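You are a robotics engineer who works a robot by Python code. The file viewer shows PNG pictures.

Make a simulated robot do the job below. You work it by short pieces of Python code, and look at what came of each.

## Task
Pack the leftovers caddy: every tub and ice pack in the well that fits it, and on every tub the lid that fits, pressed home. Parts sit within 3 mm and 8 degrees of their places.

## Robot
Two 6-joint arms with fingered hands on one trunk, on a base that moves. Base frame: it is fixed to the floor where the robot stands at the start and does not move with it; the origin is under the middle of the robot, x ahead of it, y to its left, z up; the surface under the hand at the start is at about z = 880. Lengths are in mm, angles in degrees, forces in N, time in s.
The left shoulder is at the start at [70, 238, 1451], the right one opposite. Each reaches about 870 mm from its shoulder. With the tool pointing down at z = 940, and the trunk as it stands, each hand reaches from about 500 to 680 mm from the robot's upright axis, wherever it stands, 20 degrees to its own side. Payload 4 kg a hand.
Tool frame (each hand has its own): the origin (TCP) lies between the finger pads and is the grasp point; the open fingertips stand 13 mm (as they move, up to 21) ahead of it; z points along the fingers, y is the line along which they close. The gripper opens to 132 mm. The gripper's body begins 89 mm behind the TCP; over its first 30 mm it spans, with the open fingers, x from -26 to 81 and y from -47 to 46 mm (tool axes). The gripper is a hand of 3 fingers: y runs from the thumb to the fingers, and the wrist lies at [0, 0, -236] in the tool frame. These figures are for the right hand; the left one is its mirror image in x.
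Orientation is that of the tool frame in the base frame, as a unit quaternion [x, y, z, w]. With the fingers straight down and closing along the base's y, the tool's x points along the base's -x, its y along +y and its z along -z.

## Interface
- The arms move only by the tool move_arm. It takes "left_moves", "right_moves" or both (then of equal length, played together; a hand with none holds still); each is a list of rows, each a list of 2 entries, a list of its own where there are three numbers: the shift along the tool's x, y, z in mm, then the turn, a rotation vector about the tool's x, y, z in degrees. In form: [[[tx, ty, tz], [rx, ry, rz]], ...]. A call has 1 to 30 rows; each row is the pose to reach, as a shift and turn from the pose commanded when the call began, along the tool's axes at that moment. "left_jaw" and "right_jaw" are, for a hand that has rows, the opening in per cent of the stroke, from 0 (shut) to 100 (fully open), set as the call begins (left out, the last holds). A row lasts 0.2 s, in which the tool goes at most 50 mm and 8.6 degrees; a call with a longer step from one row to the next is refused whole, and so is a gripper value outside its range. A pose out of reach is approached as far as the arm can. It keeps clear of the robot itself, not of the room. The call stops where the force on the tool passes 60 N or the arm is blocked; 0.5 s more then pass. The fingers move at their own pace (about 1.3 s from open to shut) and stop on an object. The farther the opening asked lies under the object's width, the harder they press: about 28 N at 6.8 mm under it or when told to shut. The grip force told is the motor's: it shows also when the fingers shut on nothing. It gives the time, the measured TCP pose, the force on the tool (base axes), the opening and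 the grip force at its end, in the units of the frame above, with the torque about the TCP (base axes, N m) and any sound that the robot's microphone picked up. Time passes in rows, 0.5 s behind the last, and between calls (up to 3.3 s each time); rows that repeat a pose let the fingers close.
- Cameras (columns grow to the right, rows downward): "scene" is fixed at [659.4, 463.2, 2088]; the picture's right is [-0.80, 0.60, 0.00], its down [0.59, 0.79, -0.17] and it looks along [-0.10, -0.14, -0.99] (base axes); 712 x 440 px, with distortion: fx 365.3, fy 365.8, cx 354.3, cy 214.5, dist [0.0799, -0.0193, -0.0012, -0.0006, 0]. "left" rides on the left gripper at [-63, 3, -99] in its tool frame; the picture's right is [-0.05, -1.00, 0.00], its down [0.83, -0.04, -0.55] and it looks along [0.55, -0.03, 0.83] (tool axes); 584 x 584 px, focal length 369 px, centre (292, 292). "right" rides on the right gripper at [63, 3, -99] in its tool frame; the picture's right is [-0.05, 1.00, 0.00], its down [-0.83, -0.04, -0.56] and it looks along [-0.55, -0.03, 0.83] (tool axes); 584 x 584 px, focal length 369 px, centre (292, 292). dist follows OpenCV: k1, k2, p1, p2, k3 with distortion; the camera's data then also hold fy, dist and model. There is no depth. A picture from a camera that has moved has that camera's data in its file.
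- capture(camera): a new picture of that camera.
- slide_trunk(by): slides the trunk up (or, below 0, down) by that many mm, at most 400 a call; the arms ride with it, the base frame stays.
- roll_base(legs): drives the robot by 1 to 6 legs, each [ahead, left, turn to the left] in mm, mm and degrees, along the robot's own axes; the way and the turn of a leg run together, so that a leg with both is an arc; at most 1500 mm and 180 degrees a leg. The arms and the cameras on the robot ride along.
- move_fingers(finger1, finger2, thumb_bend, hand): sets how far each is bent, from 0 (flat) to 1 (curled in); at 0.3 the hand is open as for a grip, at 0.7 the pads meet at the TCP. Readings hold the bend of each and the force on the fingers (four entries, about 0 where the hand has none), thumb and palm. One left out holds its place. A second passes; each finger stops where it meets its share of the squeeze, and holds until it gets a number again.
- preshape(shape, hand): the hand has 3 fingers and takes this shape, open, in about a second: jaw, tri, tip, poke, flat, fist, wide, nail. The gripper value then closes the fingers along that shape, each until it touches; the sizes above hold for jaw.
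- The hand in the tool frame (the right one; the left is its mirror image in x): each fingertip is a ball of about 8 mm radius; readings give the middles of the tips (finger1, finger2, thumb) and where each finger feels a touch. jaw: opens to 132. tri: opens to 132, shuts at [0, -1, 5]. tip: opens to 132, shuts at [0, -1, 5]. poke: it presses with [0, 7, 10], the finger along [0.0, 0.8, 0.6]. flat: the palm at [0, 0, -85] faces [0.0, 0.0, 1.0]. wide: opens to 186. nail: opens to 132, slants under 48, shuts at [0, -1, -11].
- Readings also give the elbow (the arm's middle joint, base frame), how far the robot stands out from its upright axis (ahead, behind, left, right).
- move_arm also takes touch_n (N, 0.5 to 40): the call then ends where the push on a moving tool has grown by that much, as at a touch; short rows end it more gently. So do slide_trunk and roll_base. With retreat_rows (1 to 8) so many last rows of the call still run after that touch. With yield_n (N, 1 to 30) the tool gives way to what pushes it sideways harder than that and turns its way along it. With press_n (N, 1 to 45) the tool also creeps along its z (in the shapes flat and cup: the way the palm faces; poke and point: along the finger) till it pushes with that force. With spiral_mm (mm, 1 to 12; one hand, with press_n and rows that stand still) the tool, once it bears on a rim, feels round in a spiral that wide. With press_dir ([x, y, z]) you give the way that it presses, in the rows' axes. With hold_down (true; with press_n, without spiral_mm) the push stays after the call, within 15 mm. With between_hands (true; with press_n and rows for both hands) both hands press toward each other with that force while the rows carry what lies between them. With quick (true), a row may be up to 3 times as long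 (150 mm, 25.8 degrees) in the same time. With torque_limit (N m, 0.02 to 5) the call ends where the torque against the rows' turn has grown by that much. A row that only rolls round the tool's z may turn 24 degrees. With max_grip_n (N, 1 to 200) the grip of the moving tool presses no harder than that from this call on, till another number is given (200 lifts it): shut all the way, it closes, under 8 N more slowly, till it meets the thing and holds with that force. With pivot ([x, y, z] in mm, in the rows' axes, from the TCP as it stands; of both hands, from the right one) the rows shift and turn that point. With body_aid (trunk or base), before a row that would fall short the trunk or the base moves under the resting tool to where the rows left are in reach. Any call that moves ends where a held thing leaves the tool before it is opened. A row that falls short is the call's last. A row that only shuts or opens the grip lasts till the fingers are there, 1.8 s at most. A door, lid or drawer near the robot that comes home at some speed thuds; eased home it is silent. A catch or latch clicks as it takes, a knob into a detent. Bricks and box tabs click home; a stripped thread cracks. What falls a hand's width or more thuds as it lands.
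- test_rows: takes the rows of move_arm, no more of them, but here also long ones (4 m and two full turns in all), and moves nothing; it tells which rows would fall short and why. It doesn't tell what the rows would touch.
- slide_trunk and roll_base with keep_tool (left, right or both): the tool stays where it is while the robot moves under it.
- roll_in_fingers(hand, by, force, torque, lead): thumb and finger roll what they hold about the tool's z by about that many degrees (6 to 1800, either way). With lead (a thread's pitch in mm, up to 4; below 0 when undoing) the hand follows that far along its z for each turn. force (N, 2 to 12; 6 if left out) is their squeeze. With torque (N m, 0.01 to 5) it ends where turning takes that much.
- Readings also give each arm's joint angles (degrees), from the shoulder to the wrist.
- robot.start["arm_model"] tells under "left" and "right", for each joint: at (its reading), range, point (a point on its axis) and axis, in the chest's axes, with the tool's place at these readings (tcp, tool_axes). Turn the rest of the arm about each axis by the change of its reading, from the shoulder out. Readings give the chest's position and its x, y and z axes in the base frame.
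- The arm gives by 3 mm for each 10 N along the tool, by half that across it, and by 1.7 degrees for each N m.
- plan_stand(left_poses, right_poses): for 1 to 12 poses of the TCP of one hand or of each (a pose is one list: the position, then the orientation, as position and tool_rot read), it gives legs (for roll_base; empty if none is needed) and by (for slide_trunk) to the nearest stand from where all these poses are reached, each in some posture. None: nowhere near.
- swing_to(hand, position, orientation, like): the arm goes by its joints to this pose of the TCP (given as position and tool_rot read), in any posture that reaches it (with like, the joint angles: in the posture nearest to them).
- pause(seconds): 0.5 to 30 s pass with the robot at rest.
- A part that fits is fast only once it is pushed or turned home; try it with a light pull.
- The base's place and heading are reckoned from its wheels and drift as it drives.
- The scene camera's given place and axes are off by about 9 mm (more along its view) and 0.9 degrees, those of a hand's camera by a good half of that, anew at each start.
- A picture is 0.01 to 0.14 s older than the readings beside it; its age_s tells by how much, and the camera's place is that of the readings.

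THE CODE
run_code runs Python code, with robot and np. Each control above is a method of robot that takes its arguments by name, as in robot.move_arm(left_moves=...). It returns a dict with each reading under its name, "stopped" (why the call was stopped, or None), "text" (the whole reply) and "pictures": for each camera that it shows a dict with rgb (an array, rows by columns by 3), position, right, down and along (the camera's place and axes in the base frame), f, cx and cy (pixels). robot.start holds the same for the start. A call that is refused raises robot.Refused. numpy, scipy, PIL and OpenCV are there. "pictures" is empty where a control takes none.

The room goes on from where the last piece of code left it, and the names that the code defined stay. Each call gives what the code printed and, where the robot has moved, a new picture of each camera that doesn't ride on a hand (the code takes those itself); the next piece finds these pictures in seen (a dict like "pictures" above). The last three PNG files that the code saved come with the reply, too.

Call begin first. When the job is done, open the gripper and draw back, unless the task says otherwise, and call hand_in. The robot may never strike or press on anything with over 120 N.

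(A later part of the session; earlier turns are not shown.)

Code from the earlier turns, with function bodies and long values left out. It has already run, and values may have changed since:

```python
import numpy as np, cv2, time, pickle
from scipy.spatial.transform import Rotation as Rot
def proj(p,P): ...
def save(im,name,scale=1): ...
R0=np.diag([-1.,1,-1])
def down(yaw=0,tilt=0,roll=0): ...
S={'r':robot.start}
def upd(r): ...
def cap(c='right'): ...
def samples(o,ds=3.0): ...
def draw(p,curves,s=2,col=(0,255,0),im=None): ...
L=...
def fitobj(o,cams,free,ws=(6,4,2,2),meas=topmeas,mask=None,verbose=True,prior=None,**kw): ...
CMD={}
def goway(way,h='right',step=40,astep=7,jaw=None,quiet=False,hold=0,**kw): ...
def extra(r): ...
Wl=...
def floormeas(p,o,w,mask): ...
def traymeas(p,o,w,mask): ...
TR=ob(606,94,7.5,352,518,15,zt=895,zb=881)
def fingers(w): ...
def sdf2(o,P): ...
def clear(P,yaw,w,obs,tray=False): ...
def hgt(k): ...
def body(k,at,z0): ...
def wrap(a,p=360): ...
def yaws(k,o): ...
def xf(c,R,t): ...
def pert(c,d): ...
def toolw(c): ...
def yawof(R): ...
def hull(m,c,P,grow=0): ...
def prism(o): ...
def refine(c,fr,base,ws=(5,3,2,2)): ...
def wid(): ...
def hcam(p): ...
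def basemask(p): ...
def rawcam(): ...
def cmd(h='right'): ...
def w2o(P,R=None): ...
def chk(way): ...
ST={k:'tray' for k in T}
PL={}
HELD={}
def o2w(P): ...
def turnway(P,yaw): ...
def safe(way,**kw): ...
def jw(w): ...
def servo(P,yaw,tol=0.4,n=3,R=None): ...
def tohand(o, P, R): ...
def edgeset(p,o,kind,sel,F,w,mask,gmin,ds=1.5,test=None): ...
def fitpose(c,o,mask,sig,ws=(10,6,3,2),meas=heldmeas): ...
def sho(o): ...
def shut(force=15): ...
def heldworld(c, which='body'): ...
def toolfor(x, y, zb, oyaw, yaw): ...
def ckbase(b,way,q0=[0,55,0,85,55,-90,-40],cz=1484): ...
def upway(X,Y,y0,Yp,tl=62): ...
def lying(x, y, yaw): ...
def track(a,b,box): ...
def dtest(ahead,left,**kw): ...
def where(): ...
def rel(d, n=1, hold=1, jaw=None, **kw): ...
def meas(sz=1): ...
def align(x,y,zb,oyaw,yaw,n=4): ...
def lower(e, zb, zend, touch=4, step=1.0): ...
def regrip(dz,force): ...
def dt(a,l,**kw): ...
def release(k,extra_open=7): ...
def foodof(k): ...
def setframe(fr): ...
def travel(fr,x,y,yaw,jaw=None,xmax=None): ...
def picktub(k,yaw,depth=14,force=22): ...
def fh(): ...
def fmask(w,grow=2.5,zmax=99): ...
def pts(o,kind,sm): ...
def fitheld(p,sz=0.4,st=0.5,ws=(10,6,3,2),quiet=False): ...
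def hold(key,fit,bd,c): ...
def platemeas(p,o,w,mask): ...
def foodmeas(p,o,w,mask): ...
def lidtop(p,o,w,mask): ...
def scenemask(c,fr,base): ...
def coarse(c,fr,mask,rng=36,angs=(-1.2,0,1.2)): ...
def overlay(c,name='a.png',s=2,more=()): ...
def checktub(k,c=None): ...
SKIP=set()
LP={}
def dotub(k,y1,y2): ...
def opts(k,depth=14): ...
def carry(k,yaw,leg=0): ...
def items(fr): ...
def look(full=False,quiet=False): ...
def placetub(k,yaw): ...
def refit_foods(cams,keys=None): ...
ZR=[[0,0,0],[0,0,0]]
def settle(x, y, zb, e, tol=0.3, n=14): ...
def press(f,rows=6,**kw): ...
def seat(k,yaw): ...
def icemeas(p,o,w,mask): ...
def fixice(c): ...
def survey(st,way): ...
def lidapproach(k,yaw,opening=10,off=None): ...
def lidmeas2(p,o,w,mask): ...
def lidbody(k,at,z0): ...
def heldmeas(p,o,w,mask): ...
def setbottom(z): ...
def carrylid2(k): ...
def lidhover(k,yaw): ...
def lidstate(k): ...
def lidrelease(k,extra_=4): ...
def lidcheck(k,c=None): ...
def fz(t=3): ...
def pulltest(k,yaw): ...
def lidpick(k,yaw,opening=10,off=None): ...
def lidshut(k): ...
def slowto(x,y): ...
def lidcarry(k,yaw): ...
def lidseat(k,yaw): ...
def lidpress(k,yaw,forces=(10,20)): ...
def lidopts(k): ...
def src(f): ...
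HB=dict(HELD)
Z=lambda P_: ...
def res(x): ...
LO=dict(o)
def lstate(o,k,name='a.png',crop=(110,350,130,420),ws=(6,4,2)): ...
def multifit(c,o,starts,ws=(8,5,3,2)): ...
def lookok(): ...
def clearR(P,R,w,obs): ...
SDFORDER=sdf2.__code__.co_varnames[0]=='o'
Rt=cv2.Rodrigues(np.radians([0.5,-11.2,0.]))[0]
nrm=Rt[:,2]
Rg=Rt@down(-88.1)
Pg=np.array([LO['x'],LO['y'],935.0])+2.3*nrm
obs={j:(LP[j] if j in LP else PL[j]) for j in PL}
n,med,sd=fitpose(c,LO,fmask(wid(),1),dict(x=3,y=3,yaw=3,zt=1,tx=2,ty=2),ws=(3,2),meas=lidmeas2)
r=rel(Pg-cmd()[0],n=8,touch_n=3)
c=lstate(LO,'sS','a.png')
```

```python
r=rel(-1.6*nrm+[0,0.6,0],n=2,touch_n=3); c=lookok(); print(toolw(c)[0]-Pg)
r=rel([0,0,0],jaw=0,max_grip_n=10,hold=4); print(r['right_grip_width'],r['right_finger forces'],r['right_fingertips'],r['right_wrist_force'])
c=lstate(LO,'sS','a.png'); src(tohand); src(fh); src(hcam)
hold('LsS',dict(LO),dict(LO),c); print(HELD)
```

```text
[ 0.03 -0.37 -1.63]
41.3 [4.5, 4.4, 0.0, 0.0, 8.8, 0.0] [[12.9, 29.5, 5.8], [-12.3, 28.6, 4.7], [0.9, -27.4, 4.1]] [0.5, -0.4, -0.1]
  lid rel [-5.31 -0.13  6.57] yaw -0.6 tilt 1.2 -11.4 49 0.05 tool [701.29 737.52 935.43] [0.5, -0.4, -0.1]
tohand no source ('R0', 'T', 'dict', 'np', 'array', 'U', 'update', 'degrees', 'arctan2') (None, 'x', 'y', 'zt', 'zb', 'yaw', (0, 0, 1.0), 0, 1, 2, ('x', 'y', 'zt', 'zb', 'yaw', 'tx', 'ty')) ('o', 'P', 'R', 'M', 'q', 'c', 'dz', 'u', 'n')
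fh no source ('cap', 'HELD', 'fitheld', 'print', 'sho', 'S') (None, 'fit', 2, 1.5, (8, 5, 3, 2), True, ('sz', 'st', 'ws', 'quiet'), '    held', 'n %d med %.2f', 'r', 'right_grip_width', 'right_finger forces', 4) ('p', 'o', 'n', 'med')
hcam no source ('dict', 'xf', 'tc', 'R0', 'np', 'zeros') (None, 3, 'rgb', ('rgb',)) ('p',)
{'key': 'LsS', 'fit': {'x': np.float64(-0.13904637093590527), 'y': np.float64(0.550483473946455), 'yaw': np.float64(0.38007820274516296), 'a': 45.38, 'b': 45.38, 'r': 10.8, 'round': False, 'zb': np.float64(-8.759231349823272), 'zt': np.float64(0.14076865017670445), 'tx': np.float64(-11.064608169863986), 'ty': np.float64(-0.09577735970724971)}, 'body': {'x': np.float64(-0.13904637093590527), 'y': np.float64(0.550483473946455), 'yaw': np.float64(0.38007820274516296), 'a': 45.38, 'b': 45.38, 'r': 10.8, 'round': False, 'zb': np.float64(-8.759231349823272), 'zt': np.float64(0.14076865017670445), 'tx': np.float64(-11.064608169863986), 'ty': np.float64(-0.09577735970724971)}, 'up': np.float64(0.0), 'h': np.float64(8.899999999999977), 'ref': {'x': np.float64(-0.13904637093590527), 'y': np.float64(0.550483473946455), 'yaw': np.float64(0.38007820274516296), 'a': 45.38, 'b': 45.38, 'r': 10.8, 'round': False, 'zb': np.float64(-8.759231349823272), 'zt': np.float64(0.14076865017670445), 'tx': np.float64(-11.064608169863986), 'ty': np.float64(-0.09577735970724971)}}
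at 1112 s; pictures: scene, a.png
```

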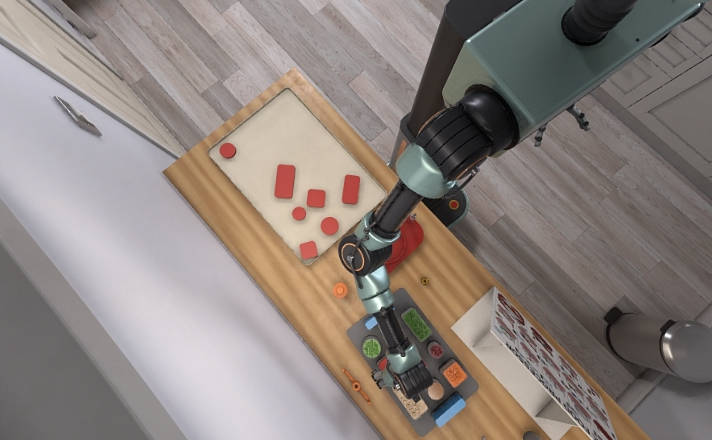

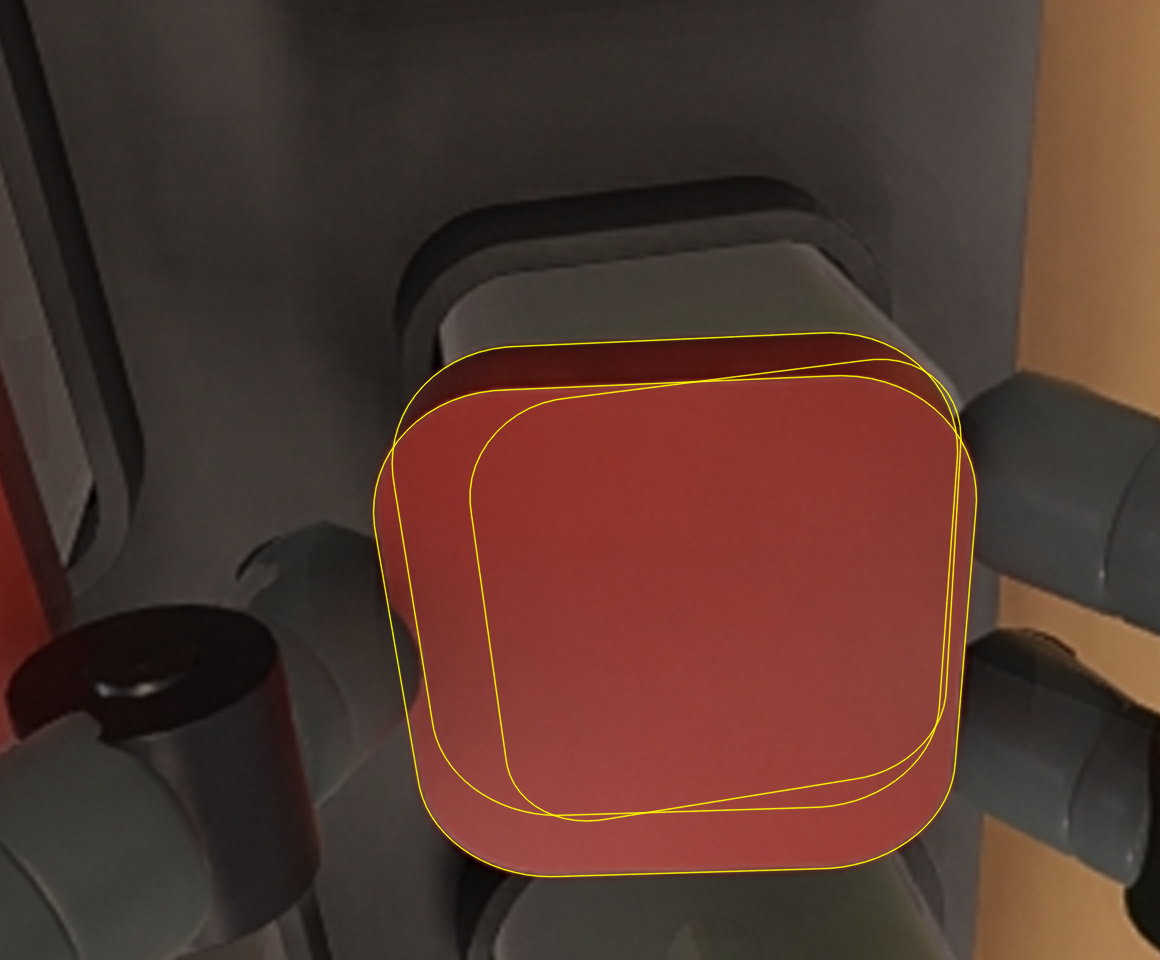

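```python
HELD.pop('ref',None)
for kk in ('fit','body'): HELD[kk].update(tx=0,ty=0,zt=-1,zb=-9.9,x=0,y=0.3)
fh(); fh()
r=rel(3*nrm,n=3); fh(); r=rel(9*nrm+[0,0,2],n=5); fh(); print(r['right_wrist_force'])
c=cap(); save(draw(hcam(c),[pts(HELD['fit'],'t',samples(HELD['fit'],1)),pts(HELD['fit'],'b',samples(HELD['fit'],1))],3,(255,255,0))[300:1200,300:1400],'a.png',1)
```

```text
held x -0.11 y 0.60 zt 0.02 yaw 0.18 tx 0.06 ty 0.47 n 54 med 0.06 41.3 [4.5, 4.4] 8.8
    held x -0.13 y 0.60 zt 0.08 yaw 0.18 tx 0.07 ty 0.56 n 54 med 0.06 41.3 [4.5, 4.4] 8.8
    held x -0.13 y 0.60 zt 0.07 yaw 0.16 tx 0.09 ty 0.52 n 53 med 0.05 41.3 [4.4, 4.3] 8.8
    held x -0.15 y 0.55 zt -0.09 yaw 0.31 tx 0.22 ty 0.11 n 53 med 0.08 41.3 [4.5, 4.4] 9.0
[-0.6, 0.1, 0.0]
at 1114 s; pictures: scene, a.png
```

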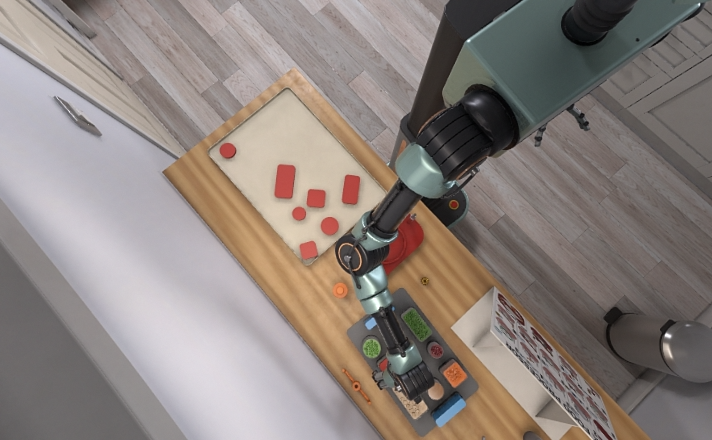

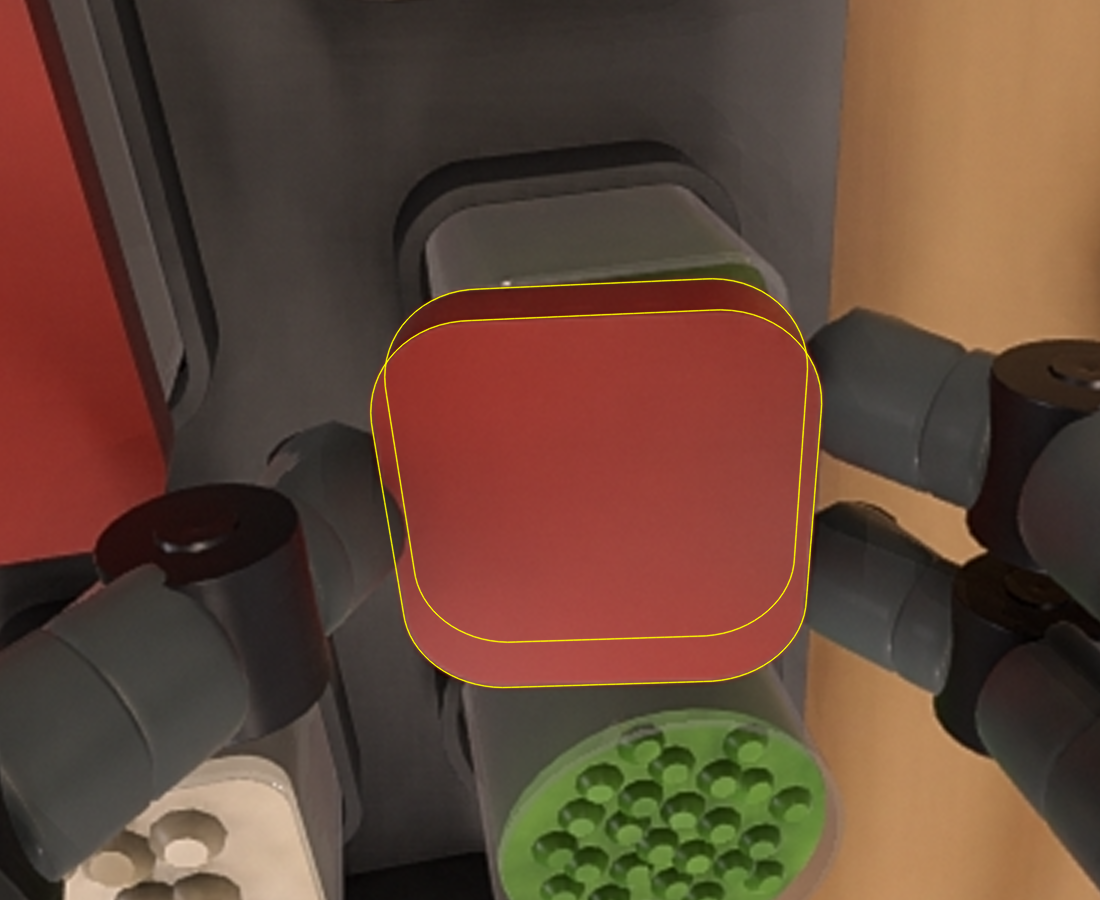

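```python
HELD['ref']=dict(HELD['fit']); p=PL['sS']; cams=[]
P,R=toolfor(p['x'],p['y'],957,p['yaw'],-87); safe([(P,R)],quiet=True,step=8,astep=3,hold=1); fh()
for dy,z in ((-20,962),(-32,962),(-28,975)):
    P,R=toolfor(p['x'],p['y']+dy,z,p['yaw'],-87); safe([(P,R)],quiet=True,step=8,astep=3,hold=1); c=lookok(); cams.append(c)
fh(); o=foodof('sS'); o0=dict(o); mk=fmask(wid(),1)
print(mk.dtype, mk.min(), mk.max(), mk.mean())
hc=hcam(c); lm=np.zeros((584,584),np.uint8)
for kk in 'tb': cv2.fillPoly(lm,[np.round(proj(hc,pts(HELD['fit'],kk,samples(HELD['fit'],1)))).astype(np.int32)],1)
lm=cv2.dilate(lm,np.ones((7,7),np.uint8))
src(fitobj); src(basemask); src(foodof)
save(draw(c,[pts(o,'t',samples(o,1)),pts(p,'t',samples(p,1))],4,(255,255,0))[300:1400,500:1800],'a.png',1)
```

```text
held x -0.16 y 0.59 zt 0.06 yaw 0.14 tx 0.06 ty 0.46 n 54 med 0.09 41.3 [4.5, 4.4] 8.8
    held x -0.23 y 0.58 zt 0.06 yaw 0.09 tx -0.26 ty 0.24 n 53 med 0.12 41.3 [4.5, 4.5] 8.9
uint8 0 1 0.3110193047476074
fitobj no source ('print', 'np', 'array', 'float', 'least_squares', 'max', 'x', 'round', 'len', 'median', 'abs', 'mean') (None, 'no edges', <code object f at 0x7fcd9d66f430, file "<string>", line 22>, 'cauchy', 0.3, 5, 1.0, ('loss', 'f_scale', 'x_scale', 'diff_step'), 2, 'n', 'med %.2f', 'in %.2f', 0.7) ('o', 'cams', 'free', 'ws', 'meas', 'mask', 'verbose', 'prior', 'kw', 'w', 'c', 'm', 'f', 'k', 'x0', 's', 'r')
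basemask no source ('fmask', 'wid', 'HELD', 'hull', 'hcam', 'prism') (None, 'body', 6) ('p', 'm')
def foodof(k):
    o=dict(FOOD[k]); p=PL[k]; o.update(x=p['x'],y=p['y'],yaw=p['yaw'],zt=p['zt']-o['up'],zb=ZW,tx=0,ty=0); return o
at 1118 s; pictures: scene, a.png
```

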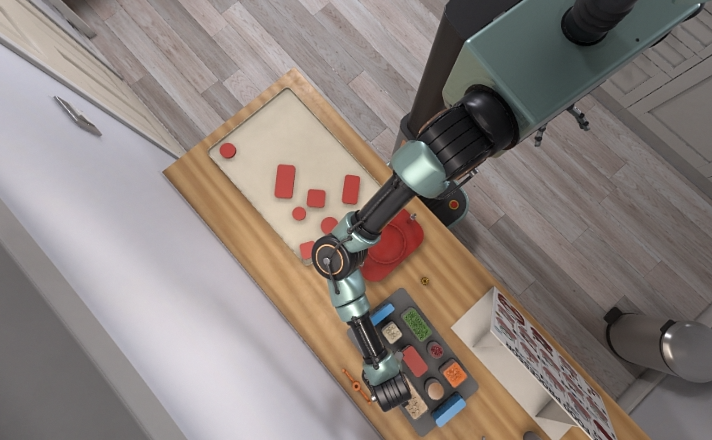

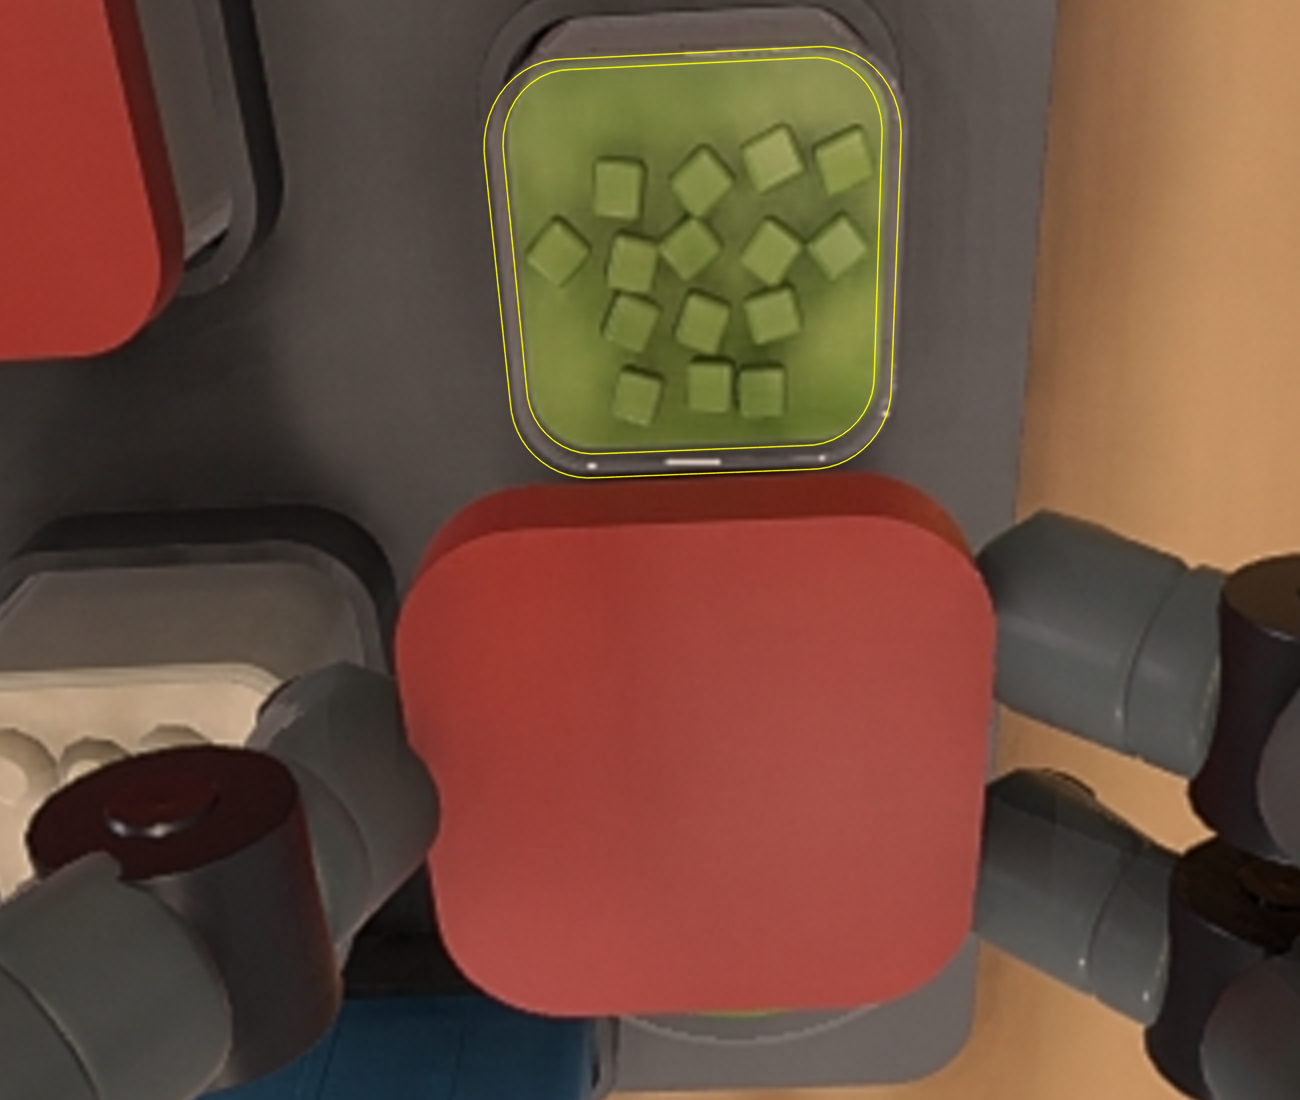

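```python
r=fitobj(o,cams,['x','y','yaw'],ws=(4,2,2),mask=basemask(c),verbose=True); print(o['x']-o0['x'],o['y']-o0['y'],o['yaw']-o0['yaw'],'off well',o['x']-Wl['sS']['x'],o['y']-Wl['sS']['y'])
PL['sS'].update(x=o['x'],y=o['y'],yaw=o['yaw']); SKIP.discard('sS')
P,R=toolfor(p['x'],p['y'],960,p['yaw'],-87); safe([(P,R)],quiet=True,step=8,astep=3,hold=1)
lidseat('sS',-87)
```

```text
{'x': 707.59, 'y': 738.25, 'yaw': -87.5} n 169 med 0.22 in 0.96
0.4835833048737186 0.43613123563523004 -0.17741766065735476 off well 0.7763642502832226 -0.15417973139381047
  above [-0.4   0.19  1.31]
  align [0.47 0.06 0.39] yaw -0.40 tilt [-0.09 -0.15]
  sample [-0.28  0.19  0.56] mean [-0.14  0.1   0.58]
  sample [ 0.04  0.18 -0.68] mean [ 0.01  0.06 -0.63]
  settled after 0 [ 0.04  0.18 -0.7 ]
  press 2.5 F [-0.6, 0.3, 2.0] T [0.02, 0.0, 0.04] z 931.5
  lid rel rim [-0.26  0.51 -6.35] yaw -0.35 tilt [ 0.06 -0.21] | in hand x -0.20 y 0.60 zt 0.51 yaw 0.15 tx -0.02 ty 0.24 55 0.07 [4.4, 4.6, 0.0, 0.0, 9.0, 0.0]
  press 5 F [0.3, 0.2, 5.0] T [0.0, 0.0, 0.0] z 931.5
  lid rel rim [-0.19  0.5  -6.38] yaw -0.45 tilt [ 0.08 -0.13] | in hand x -0.21 y 0.50 zt 1.16 yaw 0.03 tx -0.11 ty 0.09 54 0.06 [4.7, 5.2, 0.1, 0.0, 9.4, 0.0]
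   > heard: snap
  opened 50.6 [0.1, 0.1, 0.1, 0.0, 0.0, 0.1]
  lid sS rel tub 0.35 0.47 top over rim 2.54 yaw -0.48 tilt 0.22 0.09 72 0.05 0.29
  press 10 F [0.4, -1.6, 11.8] T [0.0, -0.03, -0.01] z 946.2
  press 20 F [0.8, -2.3, 20.4] T [-0.07, -0.01, 0.01] z 945.5
  lid sS rel tub 0.27 0.71 top over rim 2.59 yaw -0.30 tilt 0.41 0.12 72 0.06 0.34
at 1142 s; pictures: scene, a.png
```

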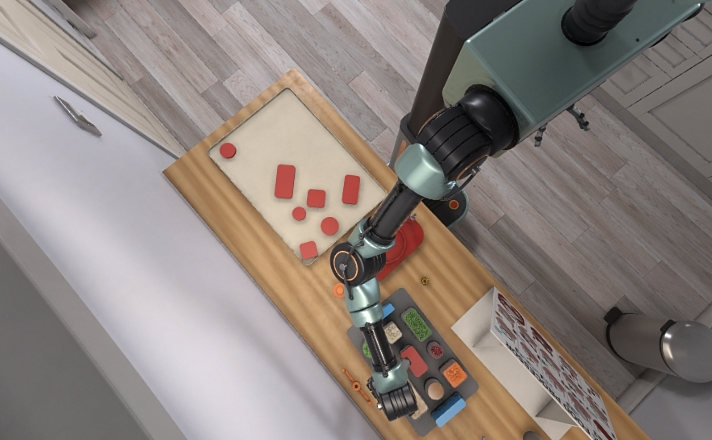

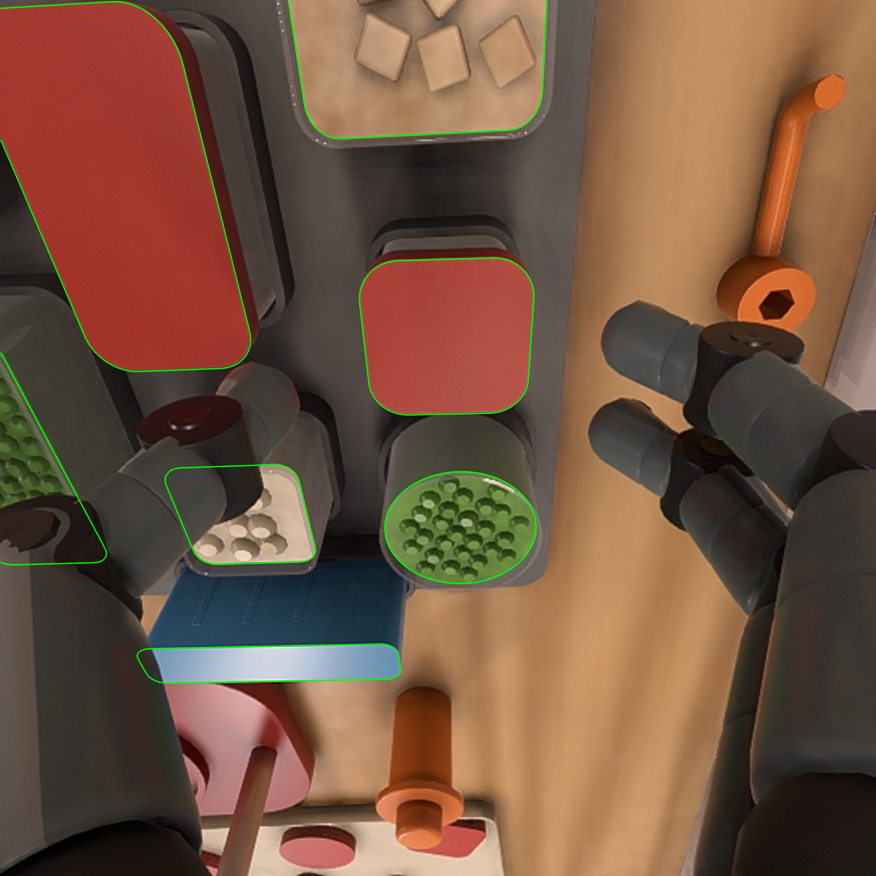

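```python
SNAP={'rS':True,'sS':True}
def tooltq(r):
    R=Rot.from_quat(r['right_tool_rot']).as_matrix(); return R.T@np.array(r['right_ft_torque']), R.T@np.array(r['right_wrist_force'])
def lidshut(k,F=12,grip=10):
    o=L[k]
    r=press(F,8); print('   tool torque/force',*tooltq(r),r['right_fingertips'],r['right_finger forces'])
    for i in range(2):
        tq=tooltq(r)[0][0]
        if abs(tq-0.02)<0.06: break
        a=float(np.clip((tq-0.02)*4,-0.7,0.7)); r=upd(robot.move_arm(right_moves=[[[0,0,0],[a,0,0]]]*5,press_n=F)); CMD.clear(); print('   rolled',a,*tooltq(r))
    r=upd(robot.move_arm(right_moves=[ZR]*10,right_jaw=0,max_grip_n=grip,press_n=F)); CMD.clear(); extra(r)
    print('  shut',r['right_grip_width'],r['right_finger forces'],r['right_fingertips'],*tooltq(r))
    c=rawcam()[1]; hold('L'+k,dict(o),dict(o),c); HELD.pop('ref')
    tp=np.array(r['right_fingertips']); HELD['fit']['y']=(tp[0,1]+tp[1,1])/4+tp[2,1]/2+(1.2 if o['round'] else 0)
    fh(); rel([0,0,4],n=4); fh(); rel([0,0,4],n=2); fh(); c=cap()
    save(draw(hcam(c),[pts(HELD['fit'],'t',samples(HELD['fit'],1))],3,(255,255,0))[300:1200,300:1400],'b.png',1)
    if HELD['fit']['zt']<-8: raise RuntimeError('lid grip')
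    HELD['ref']=dict(HELD['fit'])
print(ST); lidopts('cS')
lidpick('cS',30)
```

```text
{'sL': 'caddy', 'cS': 'caddy', 'cL': 'caddy', 'sM': 'caddy', 'sS': 'caddy', 'rL': 'caddy', 'rS': 'caddy', 'cM': 'caddy', 'rM': 'caddy', 'i1': 'caddy', 'i2': 'caddy', 'LrM': 'tray', 'LrS': 'caddy', 'LrL': 'tray', 'LsL': 'tray', 'LsM': 'tray', 'LsS': 'caddy', 'LcL': 'tray', 'LcS': 'tray', 'LcM': 'tray'}
cS [(-150.0, 16.6), (-135.0, 22.0), (-120.0, 12.5), (-105.0, 3.4), (-90.0, -4.3), (-75.0, -6.2), (-60.0, -0.2), (-45.0, 8.8), (-30.0, 18.3), (-15.0, 16.6), (0.0, 15.7), (15.0, 19.8), (30.0, 19.7), (45.0, 10.0), (60.0, 0.7), (75.0, -6.7), (90.0, -6.4), (105.0, -4.1), (120.0, -7.8), (135.0, -2.8), (150.0, 6.3)] place [(-87, 4.5), (-60, 3.2), (-45, 6.0), (-20, 4.7), (3, 2.9), (25, 4.7), (45, 8.1), (70, 8.1), (93, 5.3)]
base [139.0, -270.1, 80.0] stop None
look n 282 med 0.20 sd 0.31 tool [ 673.48  196.46 1115.27] yaw 29.92 tilt [ 0.12 -0.05] shift [ 3.09 -5.92  0.03] 0.32 
  lid (56, 0.27570819305301864) x 676.55 y 209.19 zt 892.61 yaw 0.00 tx 0.00 ty 0.00
  hover err [-0.06  0.07  0.81] [0.03 0.02]
  low err [-0.04  0.63  1.33] False
  press 2.5 F [0.0, 0.7, 2.7] T [-0.05, -0.04, 0.03] z 897.3
  down [-0.18  0.39 -1.01] [0.0, 0.1, 0.0, 0.0, 1.4, 0.1]
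  press 12 F [-0.5, -1.1, 12.8] T [-0.12, -0.01, -0.03] z 897.6
   tool torque/force [0.12 0.03 0.03] [  0.75  -0.79 -12.81] [[12.5, 34.3, 5.4], [-12.0, 35.1, 4.4], [-0.5, -37.2, 3.8]] [2.5, 2.6, 0.2, 0.0, 7.2, 0.0]
   rolled 0.3889009174862677 [-0.01  0.06  0.03] [ -0.31  -1.86 -13.62]
  shut 39.8 [6.4, 7.4, 0.0, 0.0, 15.2, 0.0] [[12.0, 24.9, 4.9], [-11.4, 24.4, 5.6], [0.4, -30.8, 4.4]] [ 0.1   0.04 -0.04] [  0.7   -0.09 -12.91]
    held x -0.54 y -1.43 zt -4.82 yaw -29.96 tx -0.54 ty 0.64 n 52 med 0.05 39.8 [6.4, 7.4] 15.2
    held x -0.61 y -1.35 zt -4.84 yaw -29.96 tx -0.71 ty 0.49 n 51 med 0.05 39.7 [5.4, 6.1] 11.5
    held x -0.62 y -1.42 zt -4.99 yaw -29.96 tx -0.55 ty 0.37 n 51 med 0.05 39.4 [4.2, 4.8] 8.7
at 1164 s; pictures: scene, b.png
```

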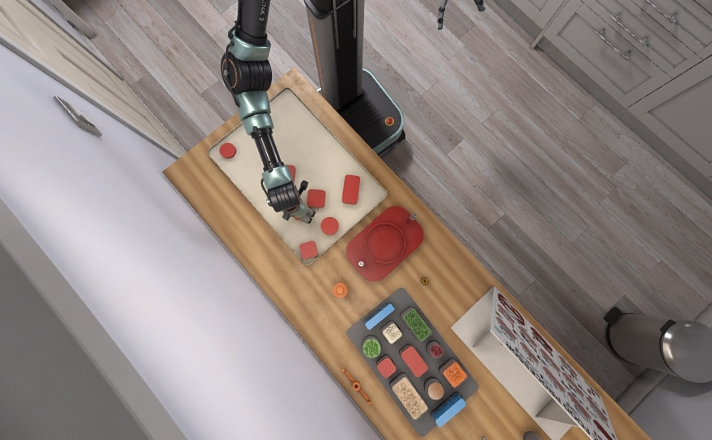

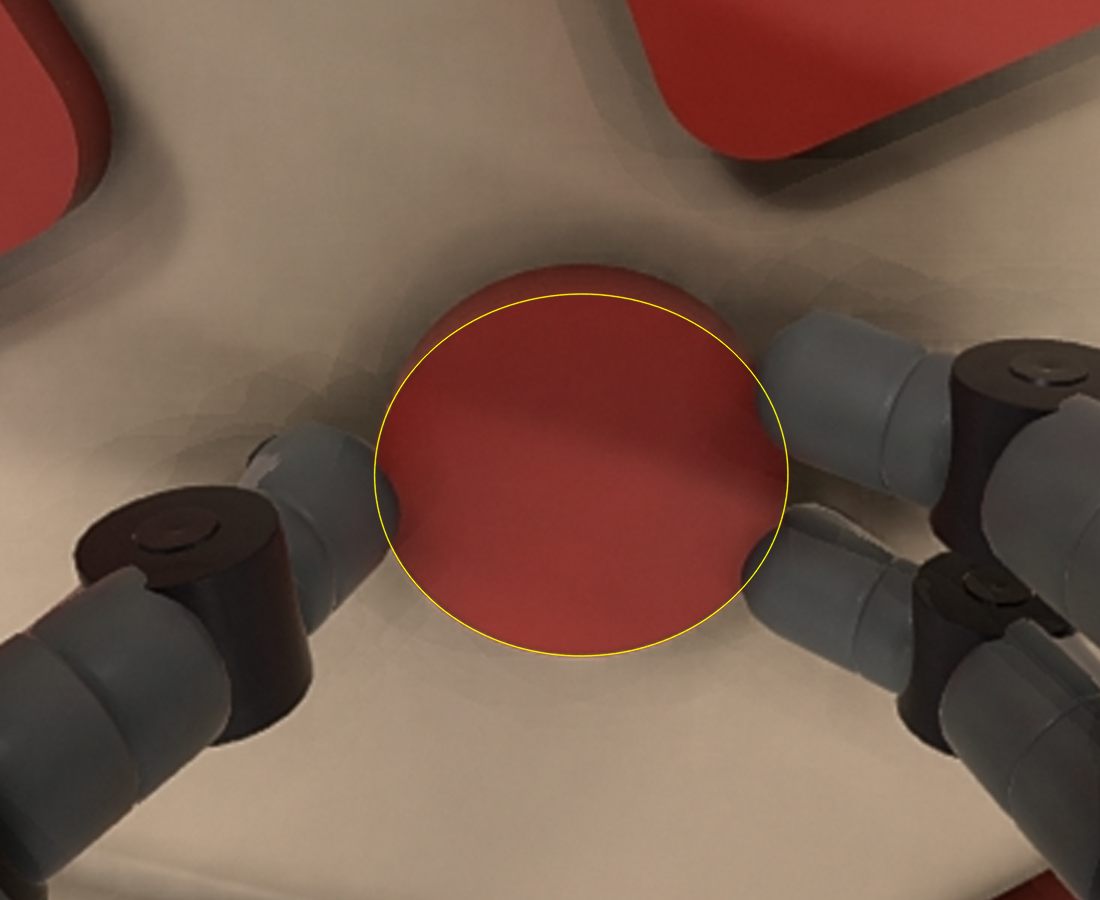

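```python
def fhm(n=3):
    v=[]
    for i in range(n):
        fitheld(cap(),sz=2,st=1.5,ws=(4,3,2),quiet=True); o=HELD['fit']; v.append([o[q] for q in ('x','y','zt','tx','ty')])
    r=S['r']; print('   t %.0f'%r['time_s'],np.round(np.mean(v,0),2),r['right_grip_width'],r['right_finger forces'],r['right_fingertips'])
keepref=HELD.pop('ref'); fhm()
for i in range(6):
    r=upd(robot.pause(seconds=15)); extra(r)
    if r['stopped']: print(r['stopped']); break
    for d in ([3,0,1],[-3,2,-1],[0,-2,0]):
        r=rel(d)
        if r['stopped']: print(r['stopped']); break
    if r['stopped']: break
    fhm()
```

```text
t 1164 [-0.61 -1.43 -5.02 -0.55  0.27] 39.4 [4.2, 4.8, 0.0, 0.0, 8.7, 0.1] [[12.0, 24.9, 4.9], [-12.4, 24.4, 5.2], [0.4, -30.8, 4.4]]
   t 1181 [-0.56 -1.63 -5.06 -0.62  0.28] 39.2 [4.8, 4.6, 0.1, 0.0, 9.2, 0.0] [[12.0, 24.9, 4.9], [-12.4, 24.4, 5.2], [0.0, -31.0, 3.5]]
   t 1198 [-0.56 -2.08 -5.25  0.32  1.18] 39.3 [4.5, 4.6, 0.1, 0.0, 8.8, 0.0] [[12.3, 23.7, 3.6], [-12.4, 24.4, 5.2], [0.0, -31.0, 3.5]]
   t 1215 [-0.6  -1.79 -5.35  0.33  0.94] 38.4 [4.8, 4.8, 0.0, 0.0, 9.2, 0.0] [[12.3, 24.6, 4.3], [-12.4, 24.4, 5.2], [0.0, -31.0, 3.5]]
   t 1231 [-0.58 -1.79 -5.44  0.34  0.77] 38.4 [4.8, 4.7, 0.1, 0.1, 9.2, 0.0] [[12.3, 24.6, 4.3], [-12.4, 24.4, 5.2], [0.0, -31.0, 3.5]]
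   t 1248 [-0.65 -1.33 -5.38 -0.6   0.38] 38.2 [4.1, 5.2, 0.0, 0.1, 8.9, 0.1] [[12.3, 24.6, 4.3], [-12.4, 24.4, 5.2], [0.0, -30.3, 4.2]]
   t 1265 [-0.59 -1.79 -5.66 -0.1   0.21] 37.9 [4.6, 4.8, 0.0, 0.1, 9.0, 0.0] [[12.3, 24.6, 4.3], [-12.4, 24.4, 5.2], [0.2, -31.1, 4.0]]
at 1265 s; pictures: scene
```

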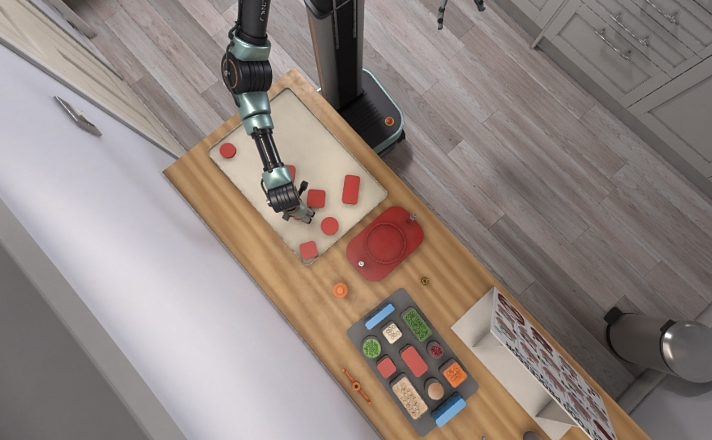

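```python
def laydown(k):
    r=press(3,8); c=lookok(); fitheld(c,sz=2,st=1.5,quiet=True); B,ya,up=heldworld(c); o=L[k]
    r=rel([0,0,0],jaw=jw(o['b']+8),hold=3); o.update(x=B[0],y=B[1]); 
    if not o['round']: o['yaw']=ya
    HELD.clear(); ST['L'+k]='tray'; r=rel([0,0,2],n=1); c=lookok()
    print(fitpose(c,o,fmask(wid(),1),dict(x=3,y=3,yaw=3),ws=(4,3,2),meas=lidmeas2)[:2],sho(o),toolw(c)[0]); return c
def creep(n=6,t=15):
    fhm()
    for i in range(n):
        r=upd(robot.pause(seconds=t)); extra(r)
        if r['stopped']: print(r['stopped']); return
        for d in ([3,0,1],[-3,2,-1],[0,-2,0]):
            r=rel(d)
            if r['stopped']: print(r['stopped']); return
        fhm()
c=laydown('cS'); press(2.5,6)
lidshut('cS',F=20,grip=5); HELD.pop('ref'); creep(7)
```

```text
press 3 F [-0.6, -0.6, 2.1] T [-0.06, -0.01, -0.02] z 898.2
(64, 0.32419671696061947) x 676.50 y 209.13 zt 892.61 yaw 0.00 tx 0.00 ty 0.00 [677.73 208.03 898.49]
  press 2.5 F [0.9, 0.4, 3.7] T [0.05, 0.0, -0.02] z 899.1
  press 20 F [-0.1, -3.3, 22.4] T [-0.05, 0.14, -0.04] z 897.5
   tool torque/force [0.   0.15 0.04] [  0.97  -2.95 -22.43] [[11.2, 33.7, 4.9], [-12.2, 35.0, 5.0], [0.0, -36.3, 3.6]] [9.9, 2.2, 0.0, 0.0, 9.8, 0.0]
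  shut 44.6 [7.4, 3.9, 0.0, 0.0, 10.3, 0.0] [[11.8, 29.1, 4.9], [-11.6, 21.7, 4.7], [0.2, -34.4, 4.1]] [ 0.12  0.08 -0.  ] [ -1.14   0.31 -20.29]
    held x -2.55 y -4.13 zt -4.95 yaw -30.00 tx -0.20 ty 0.62 n 57 med 0.07 44.6 [7.4, 3.9] 10.3
    held x -2.85 y -3.63 zt -4.68 yaw -30.00 tx -0.31 ty 0.40 n 54 med 0.09 43.5 [3.6, 4.7] 7.9
    held x -2.94 y -2.80 zt -4.87 yaw -30.00 tx -0.74 ty 0.49 n 53 med 0.05 41.3 [0.4, 4.9] 4.5
   t 1277 [-2.94 -2.79 -4.87 -0.82  0.51] 41.3 [0.4, 4.9, 0.0, 0.0, 4.5, 0.1] [[11.9, 26.9, 4.4], [-11.6, 21.7, 4.7], [-0.1, -32.7, 4.0]]
   t 1294 [-3.07 -2.69 -4.78 -0.77  0.58] 41.4 [1.7, 5.6, 0.0, 0.0, 5.6, 0.0] [[12.0, 26.0, 5.1], [-11.6, 21.7, 4.7], [0.0, -32.2, 2.8]]
   t 1310 [-3.18 -3.12 -5.28 -0.23  0.74] 39.9 [0.3, 5.2, 0.0, 0.0, 7.1, 0.1] [[12.0, 26.0, 5.1], [-12.1, 21.1, 5.5], [-0.9, -31.5, 4.4]]
   t 1327 [-3.31 -3.28 -5.33 -0.11  0.72] 39.5 [0.6, 6.8, 0.0, 0.1, 7.3, 0.0] [[12.0, 26.0, 5.1], [-12.1, 21.1, 5.5], [-0.9, -31.5, 4.4]]
   t 1344 [-3.38 -3.22 -5.3  -0.22  0.8 ] 39.1 [1.0, 6.9, 0.0, 0.1, 7.7, 0.1] [[12.0, 26.0, 5.1], [-12.1, 21.1, 5.5], [-0.9, -31.5, 4.4]]
   t 1360 [-3.54 -3.35 -5.3  -0.18  0.85] 39.1 [0.6, 6.5, 0.0, 0.0, 7.1, 0.0] [[12.0, 26.0, 5.1], [-12.1, 21.1, 5.5], [-0.9, -31.5, 4.4]]
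   t 1377 [-3.73 -3.32 -5.32 -0.09  0.84] 39.1 [0.6, 6.4, 0.1, 0.0, 6.6, 0.1] [[12.0, 26.0, 5.1], [-12.1, 21.1, 5.5], [-0.9, -31.5, 4.4]]
   t 1394 [-3.94 -3.13 -5.36 -0.11  0.7 ] 38.7 [0.9, 6.1, 0.1, 0.0, 6.5, 0.1] [[12.0, 26.0, 5.1], [-12.1, 21.1, 5.5], [-0.9, -31.5, 4.4]]
at 1394 s; pictures: scene, b.png
```

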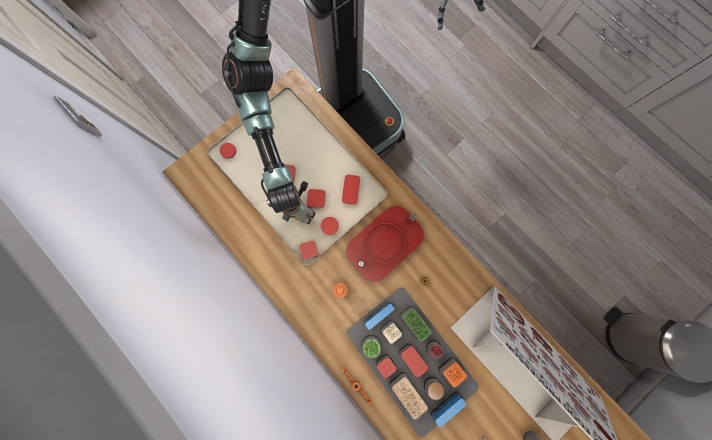

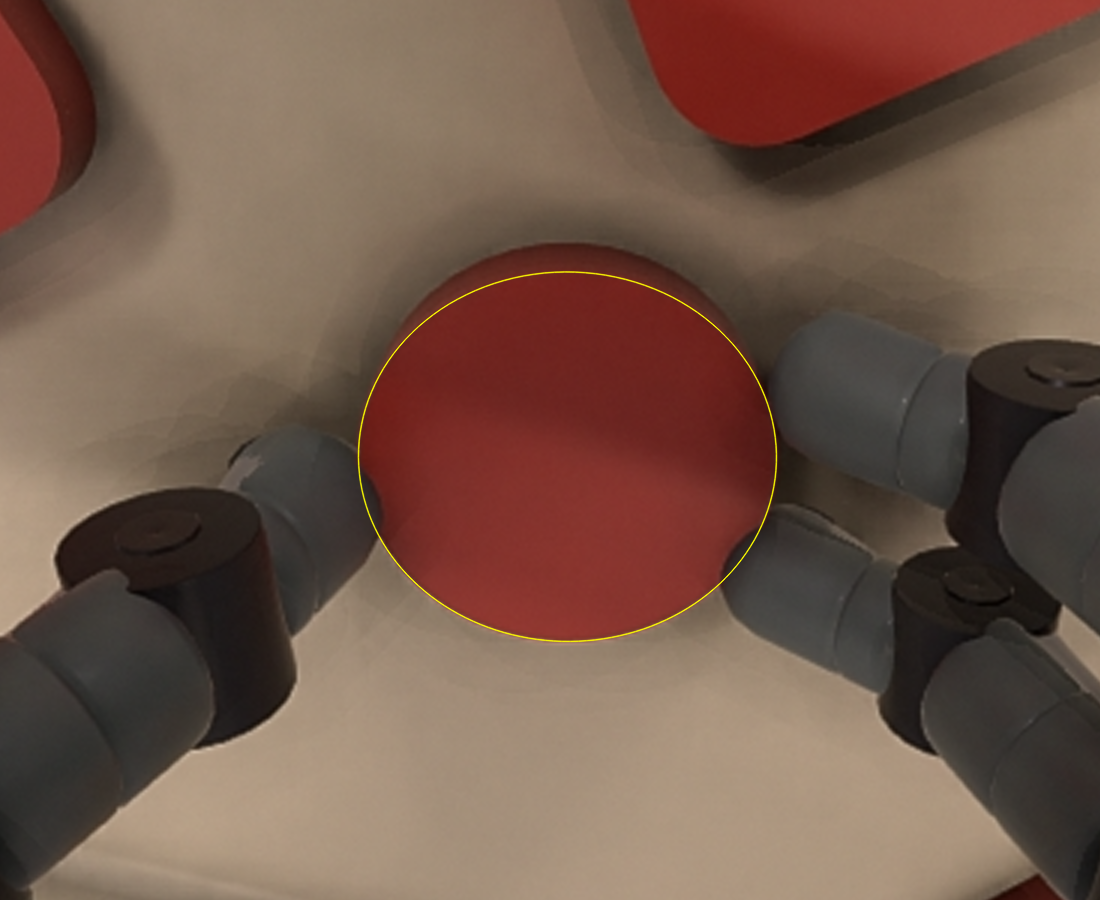

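```python
c=laydown('cS'); rel([0,0,30],n=3); print(TR); print(L)
def lidshut(k,F=12,grip=10):
    o=L[k]
    r=press(F,8); print('   tool torque/force',*tooltq(r),r['right_finger forces'])
    for i in range(2):
        tq=tooltq(r)[0][:2]-[0.04,0]
        if np.abs(tq).max()<0.06: break
        a=np.clip(tq*[3,8],-0.7,0.7); r=upd(robot.move_arm(right_moves=[[[0,0,0],[float(a[0]),float(a[1]),0]]]*5,press_n=F)); CMD.clear(); print('   rolled',a,*tooltq(r),r['right_finger forces'])
    r=upd(robot.move_arm(right_moves=[ZR]*10,right_jaw=0,max_grip_n=grip,press_n=F)); CMD.clear(); extra(r)
    print('  shut',r['right_grip_width'],r['right_finger forces'],r['right_fingertips'],*tooltq(r))
    c=rawcam()[1]; hold('L'+k,dict(o),dict(o),c); HELD.pop('ref')
    tp=np.array(r['right_fingertips']); HELD['fit']['y']=(tp[0,1]+tp[1,1])/4+tp[2,1]/2+(1.2 if o['round'] else 0)
    fh(); rel([0,0,4],n=4); rel([0,0,12],n=3); fh(); c=cap()
    save(draw(hcam(c),[pts(HELD['fit'],'t',samples(HELD['fit'],1))],3,(255,255,0))[300:1200,300:1400],'b.png',1)
    if HELD['fit']['zt']<-8: raise RuntimeError('lid grip')
    HELD['ref']=dict(HELD['fit'])
c=travel('tray',520,320,3,jw(100)); c=lookok(); overlay(c,'a',2); print(toolw(c)[0])
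```

```text
press 3 F [0.8, 0.2, 2.2] T [0.05, -0.02, 0.01] z 899.3
(64, 0.3676319533403918) x 674.59 y 205.11 zt 892.61 yaw 0.00 tx 0.00 ty 0.00 [678.39 209.74 898.72]
{'x': np.float64(606.3990488058499), 'y': np.float64(89.36650074091207), 'yaw': np.float64(7.698276181978222), 'a': np.float64(359.062590981349), 'b': np.float64(519.291914915381), 'r': np.float64(15.833878384918656), 'round': False, 'zt': np.float64(894.1855275635885), 'zb': 881}
{'rM': {'x': np.float64(488.5014602874183), 'y': np.float64(237.8529284621796), 'yaw': np.float64(48.501323140316515), 'a': 97.38000000000001, 'b': 52.38, 'r': 10.8, 'round': False, 'zt': np.float64(892.6122854998102), 'zb': 883.7}, 'rS': {'x': np.float64(542.0251942229825), 'y': np.float64(-23.605027375610092), 'yaw': np.float64(164.45002182863587), 'a': 81.38000000000001, 'b': 45.38, 'r': 10.8, 'round': False, 'zt': np.float64(892.6122854998102), 'zb': 883.7}, 'rL': {'x': np.float64(656.328210446392), 'y': np.float64(90.22418002125603), 'yaw': np.float64(51.55102037230726), 'a': 113.38000000000001, 'b': 59.38, 'r': 10.8, 'round': False, 'zt': np.float64(892.6122854998102), 'zb': 883.7}, 'sL': {'x': np.float64(601.8342541430919), 'y': np.float64(197.44416654710562), 'yaw': np.float64(50.683822398451184), 'a': 59.38, 'b': 59.38, 'r': 10.8, 'round': False, 'zt': np.float64(892.6122854998102), 'zb': 883.7}, 'sM': {'x': np.float64(715.8572911325739), 'y': np.float64(327.57632864450375), 'yaw': np.float64(71.52243914896552), 'a': 52.38, 'b': 52.38, 'r': 10.8, 'round': False, 'zt': np.float64(892.6122854998102), 'zb': 883.7}, 'sS': {'x': np.float64(750.5273622179458), 'y': np.float64(126.90506422425028), 'yaw': np.float64(15.090858679507667), 'a': 45.38, 'b': 45.38, 'r': 10.8, 'round': False, 'zt': np.float64(892.6122854998102), 'zb':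 np.float64(883.7)}, 'cL': {'x': np.float64(615.5304127498092), 'y': np.float64(300.1854182376316), 'yaw': np.float64(0.012381648893901632), 'a': 59.38, 'b': 59.38, 'r': 10.8, 'round': True, 'zt': np.float64(892.6122854998102), 'zb': 883.7}, 'cS': {'x': np.float64(674.5872778870388), 'y': np.float64(205.1054183330001), 'yaw': np.float64(0.0020426209469672912), 'a': 45.38, 'b': 45.38, 'r': 10.8, 'round': True, 'zt': np.float64(892.6122854998102), 'zb': np.float64(883.7)}, 'cM': {'x': np.float64(757.36673769581), 'y': np.float64(-107.0934343343851), 'yaw': np.float64(0.020568840863795096), 'a': 52.38, 'b': 52.38, 'r': 10.8, 'round': True, 'zt': np.float64(892.6122854998102), 'zb': 883.7}}
base [7.2, -123.1, 79.9] stop None
look n 461 med 0.12 sd 0.21 tool [ 516.1   320.04 1111.95] yaw 3.13 tilt [ 0.07 -0.32] shift [-1.97  0.82  0.88] 0.14 
Traceback (most recent call last):
  File "code117", line 17, in <module>
    c=travel('tray',520,320,3,jw(100)); c=lookok(); overlay(c,'a',2); print(toolw(c)[0])
                                                    ~~~~~~~^^^^^^^^^
ValueError: unknown file extension:
at 1405 s; pictures: scene
```

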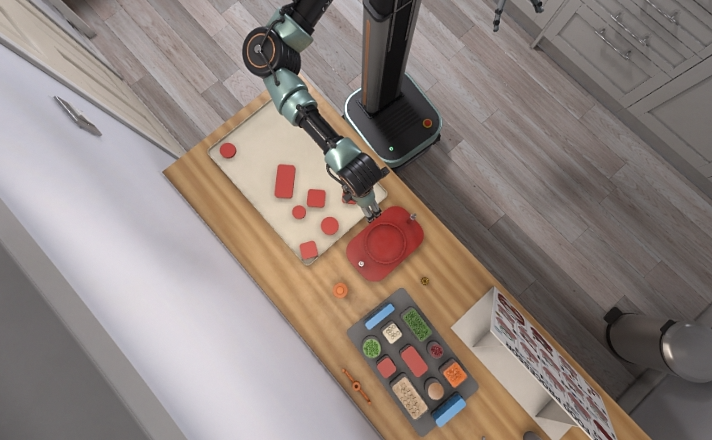

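```python
c0=lookok(); im0=draw(c0,[pts(TR,'t',samples(TR,2))],1.5,(255,255,0)); save(im0,'a.png',1)
safe([([505,320,990],down(7.7))],quiet=True,hold=1); c=lookok(); save(draw(c,[pts(TR,'t',samples(TR,2))],2,(255,255,0)),'b.png',1)
```

```text
at 1407 s; pictures: scene, a.png, b.png
```

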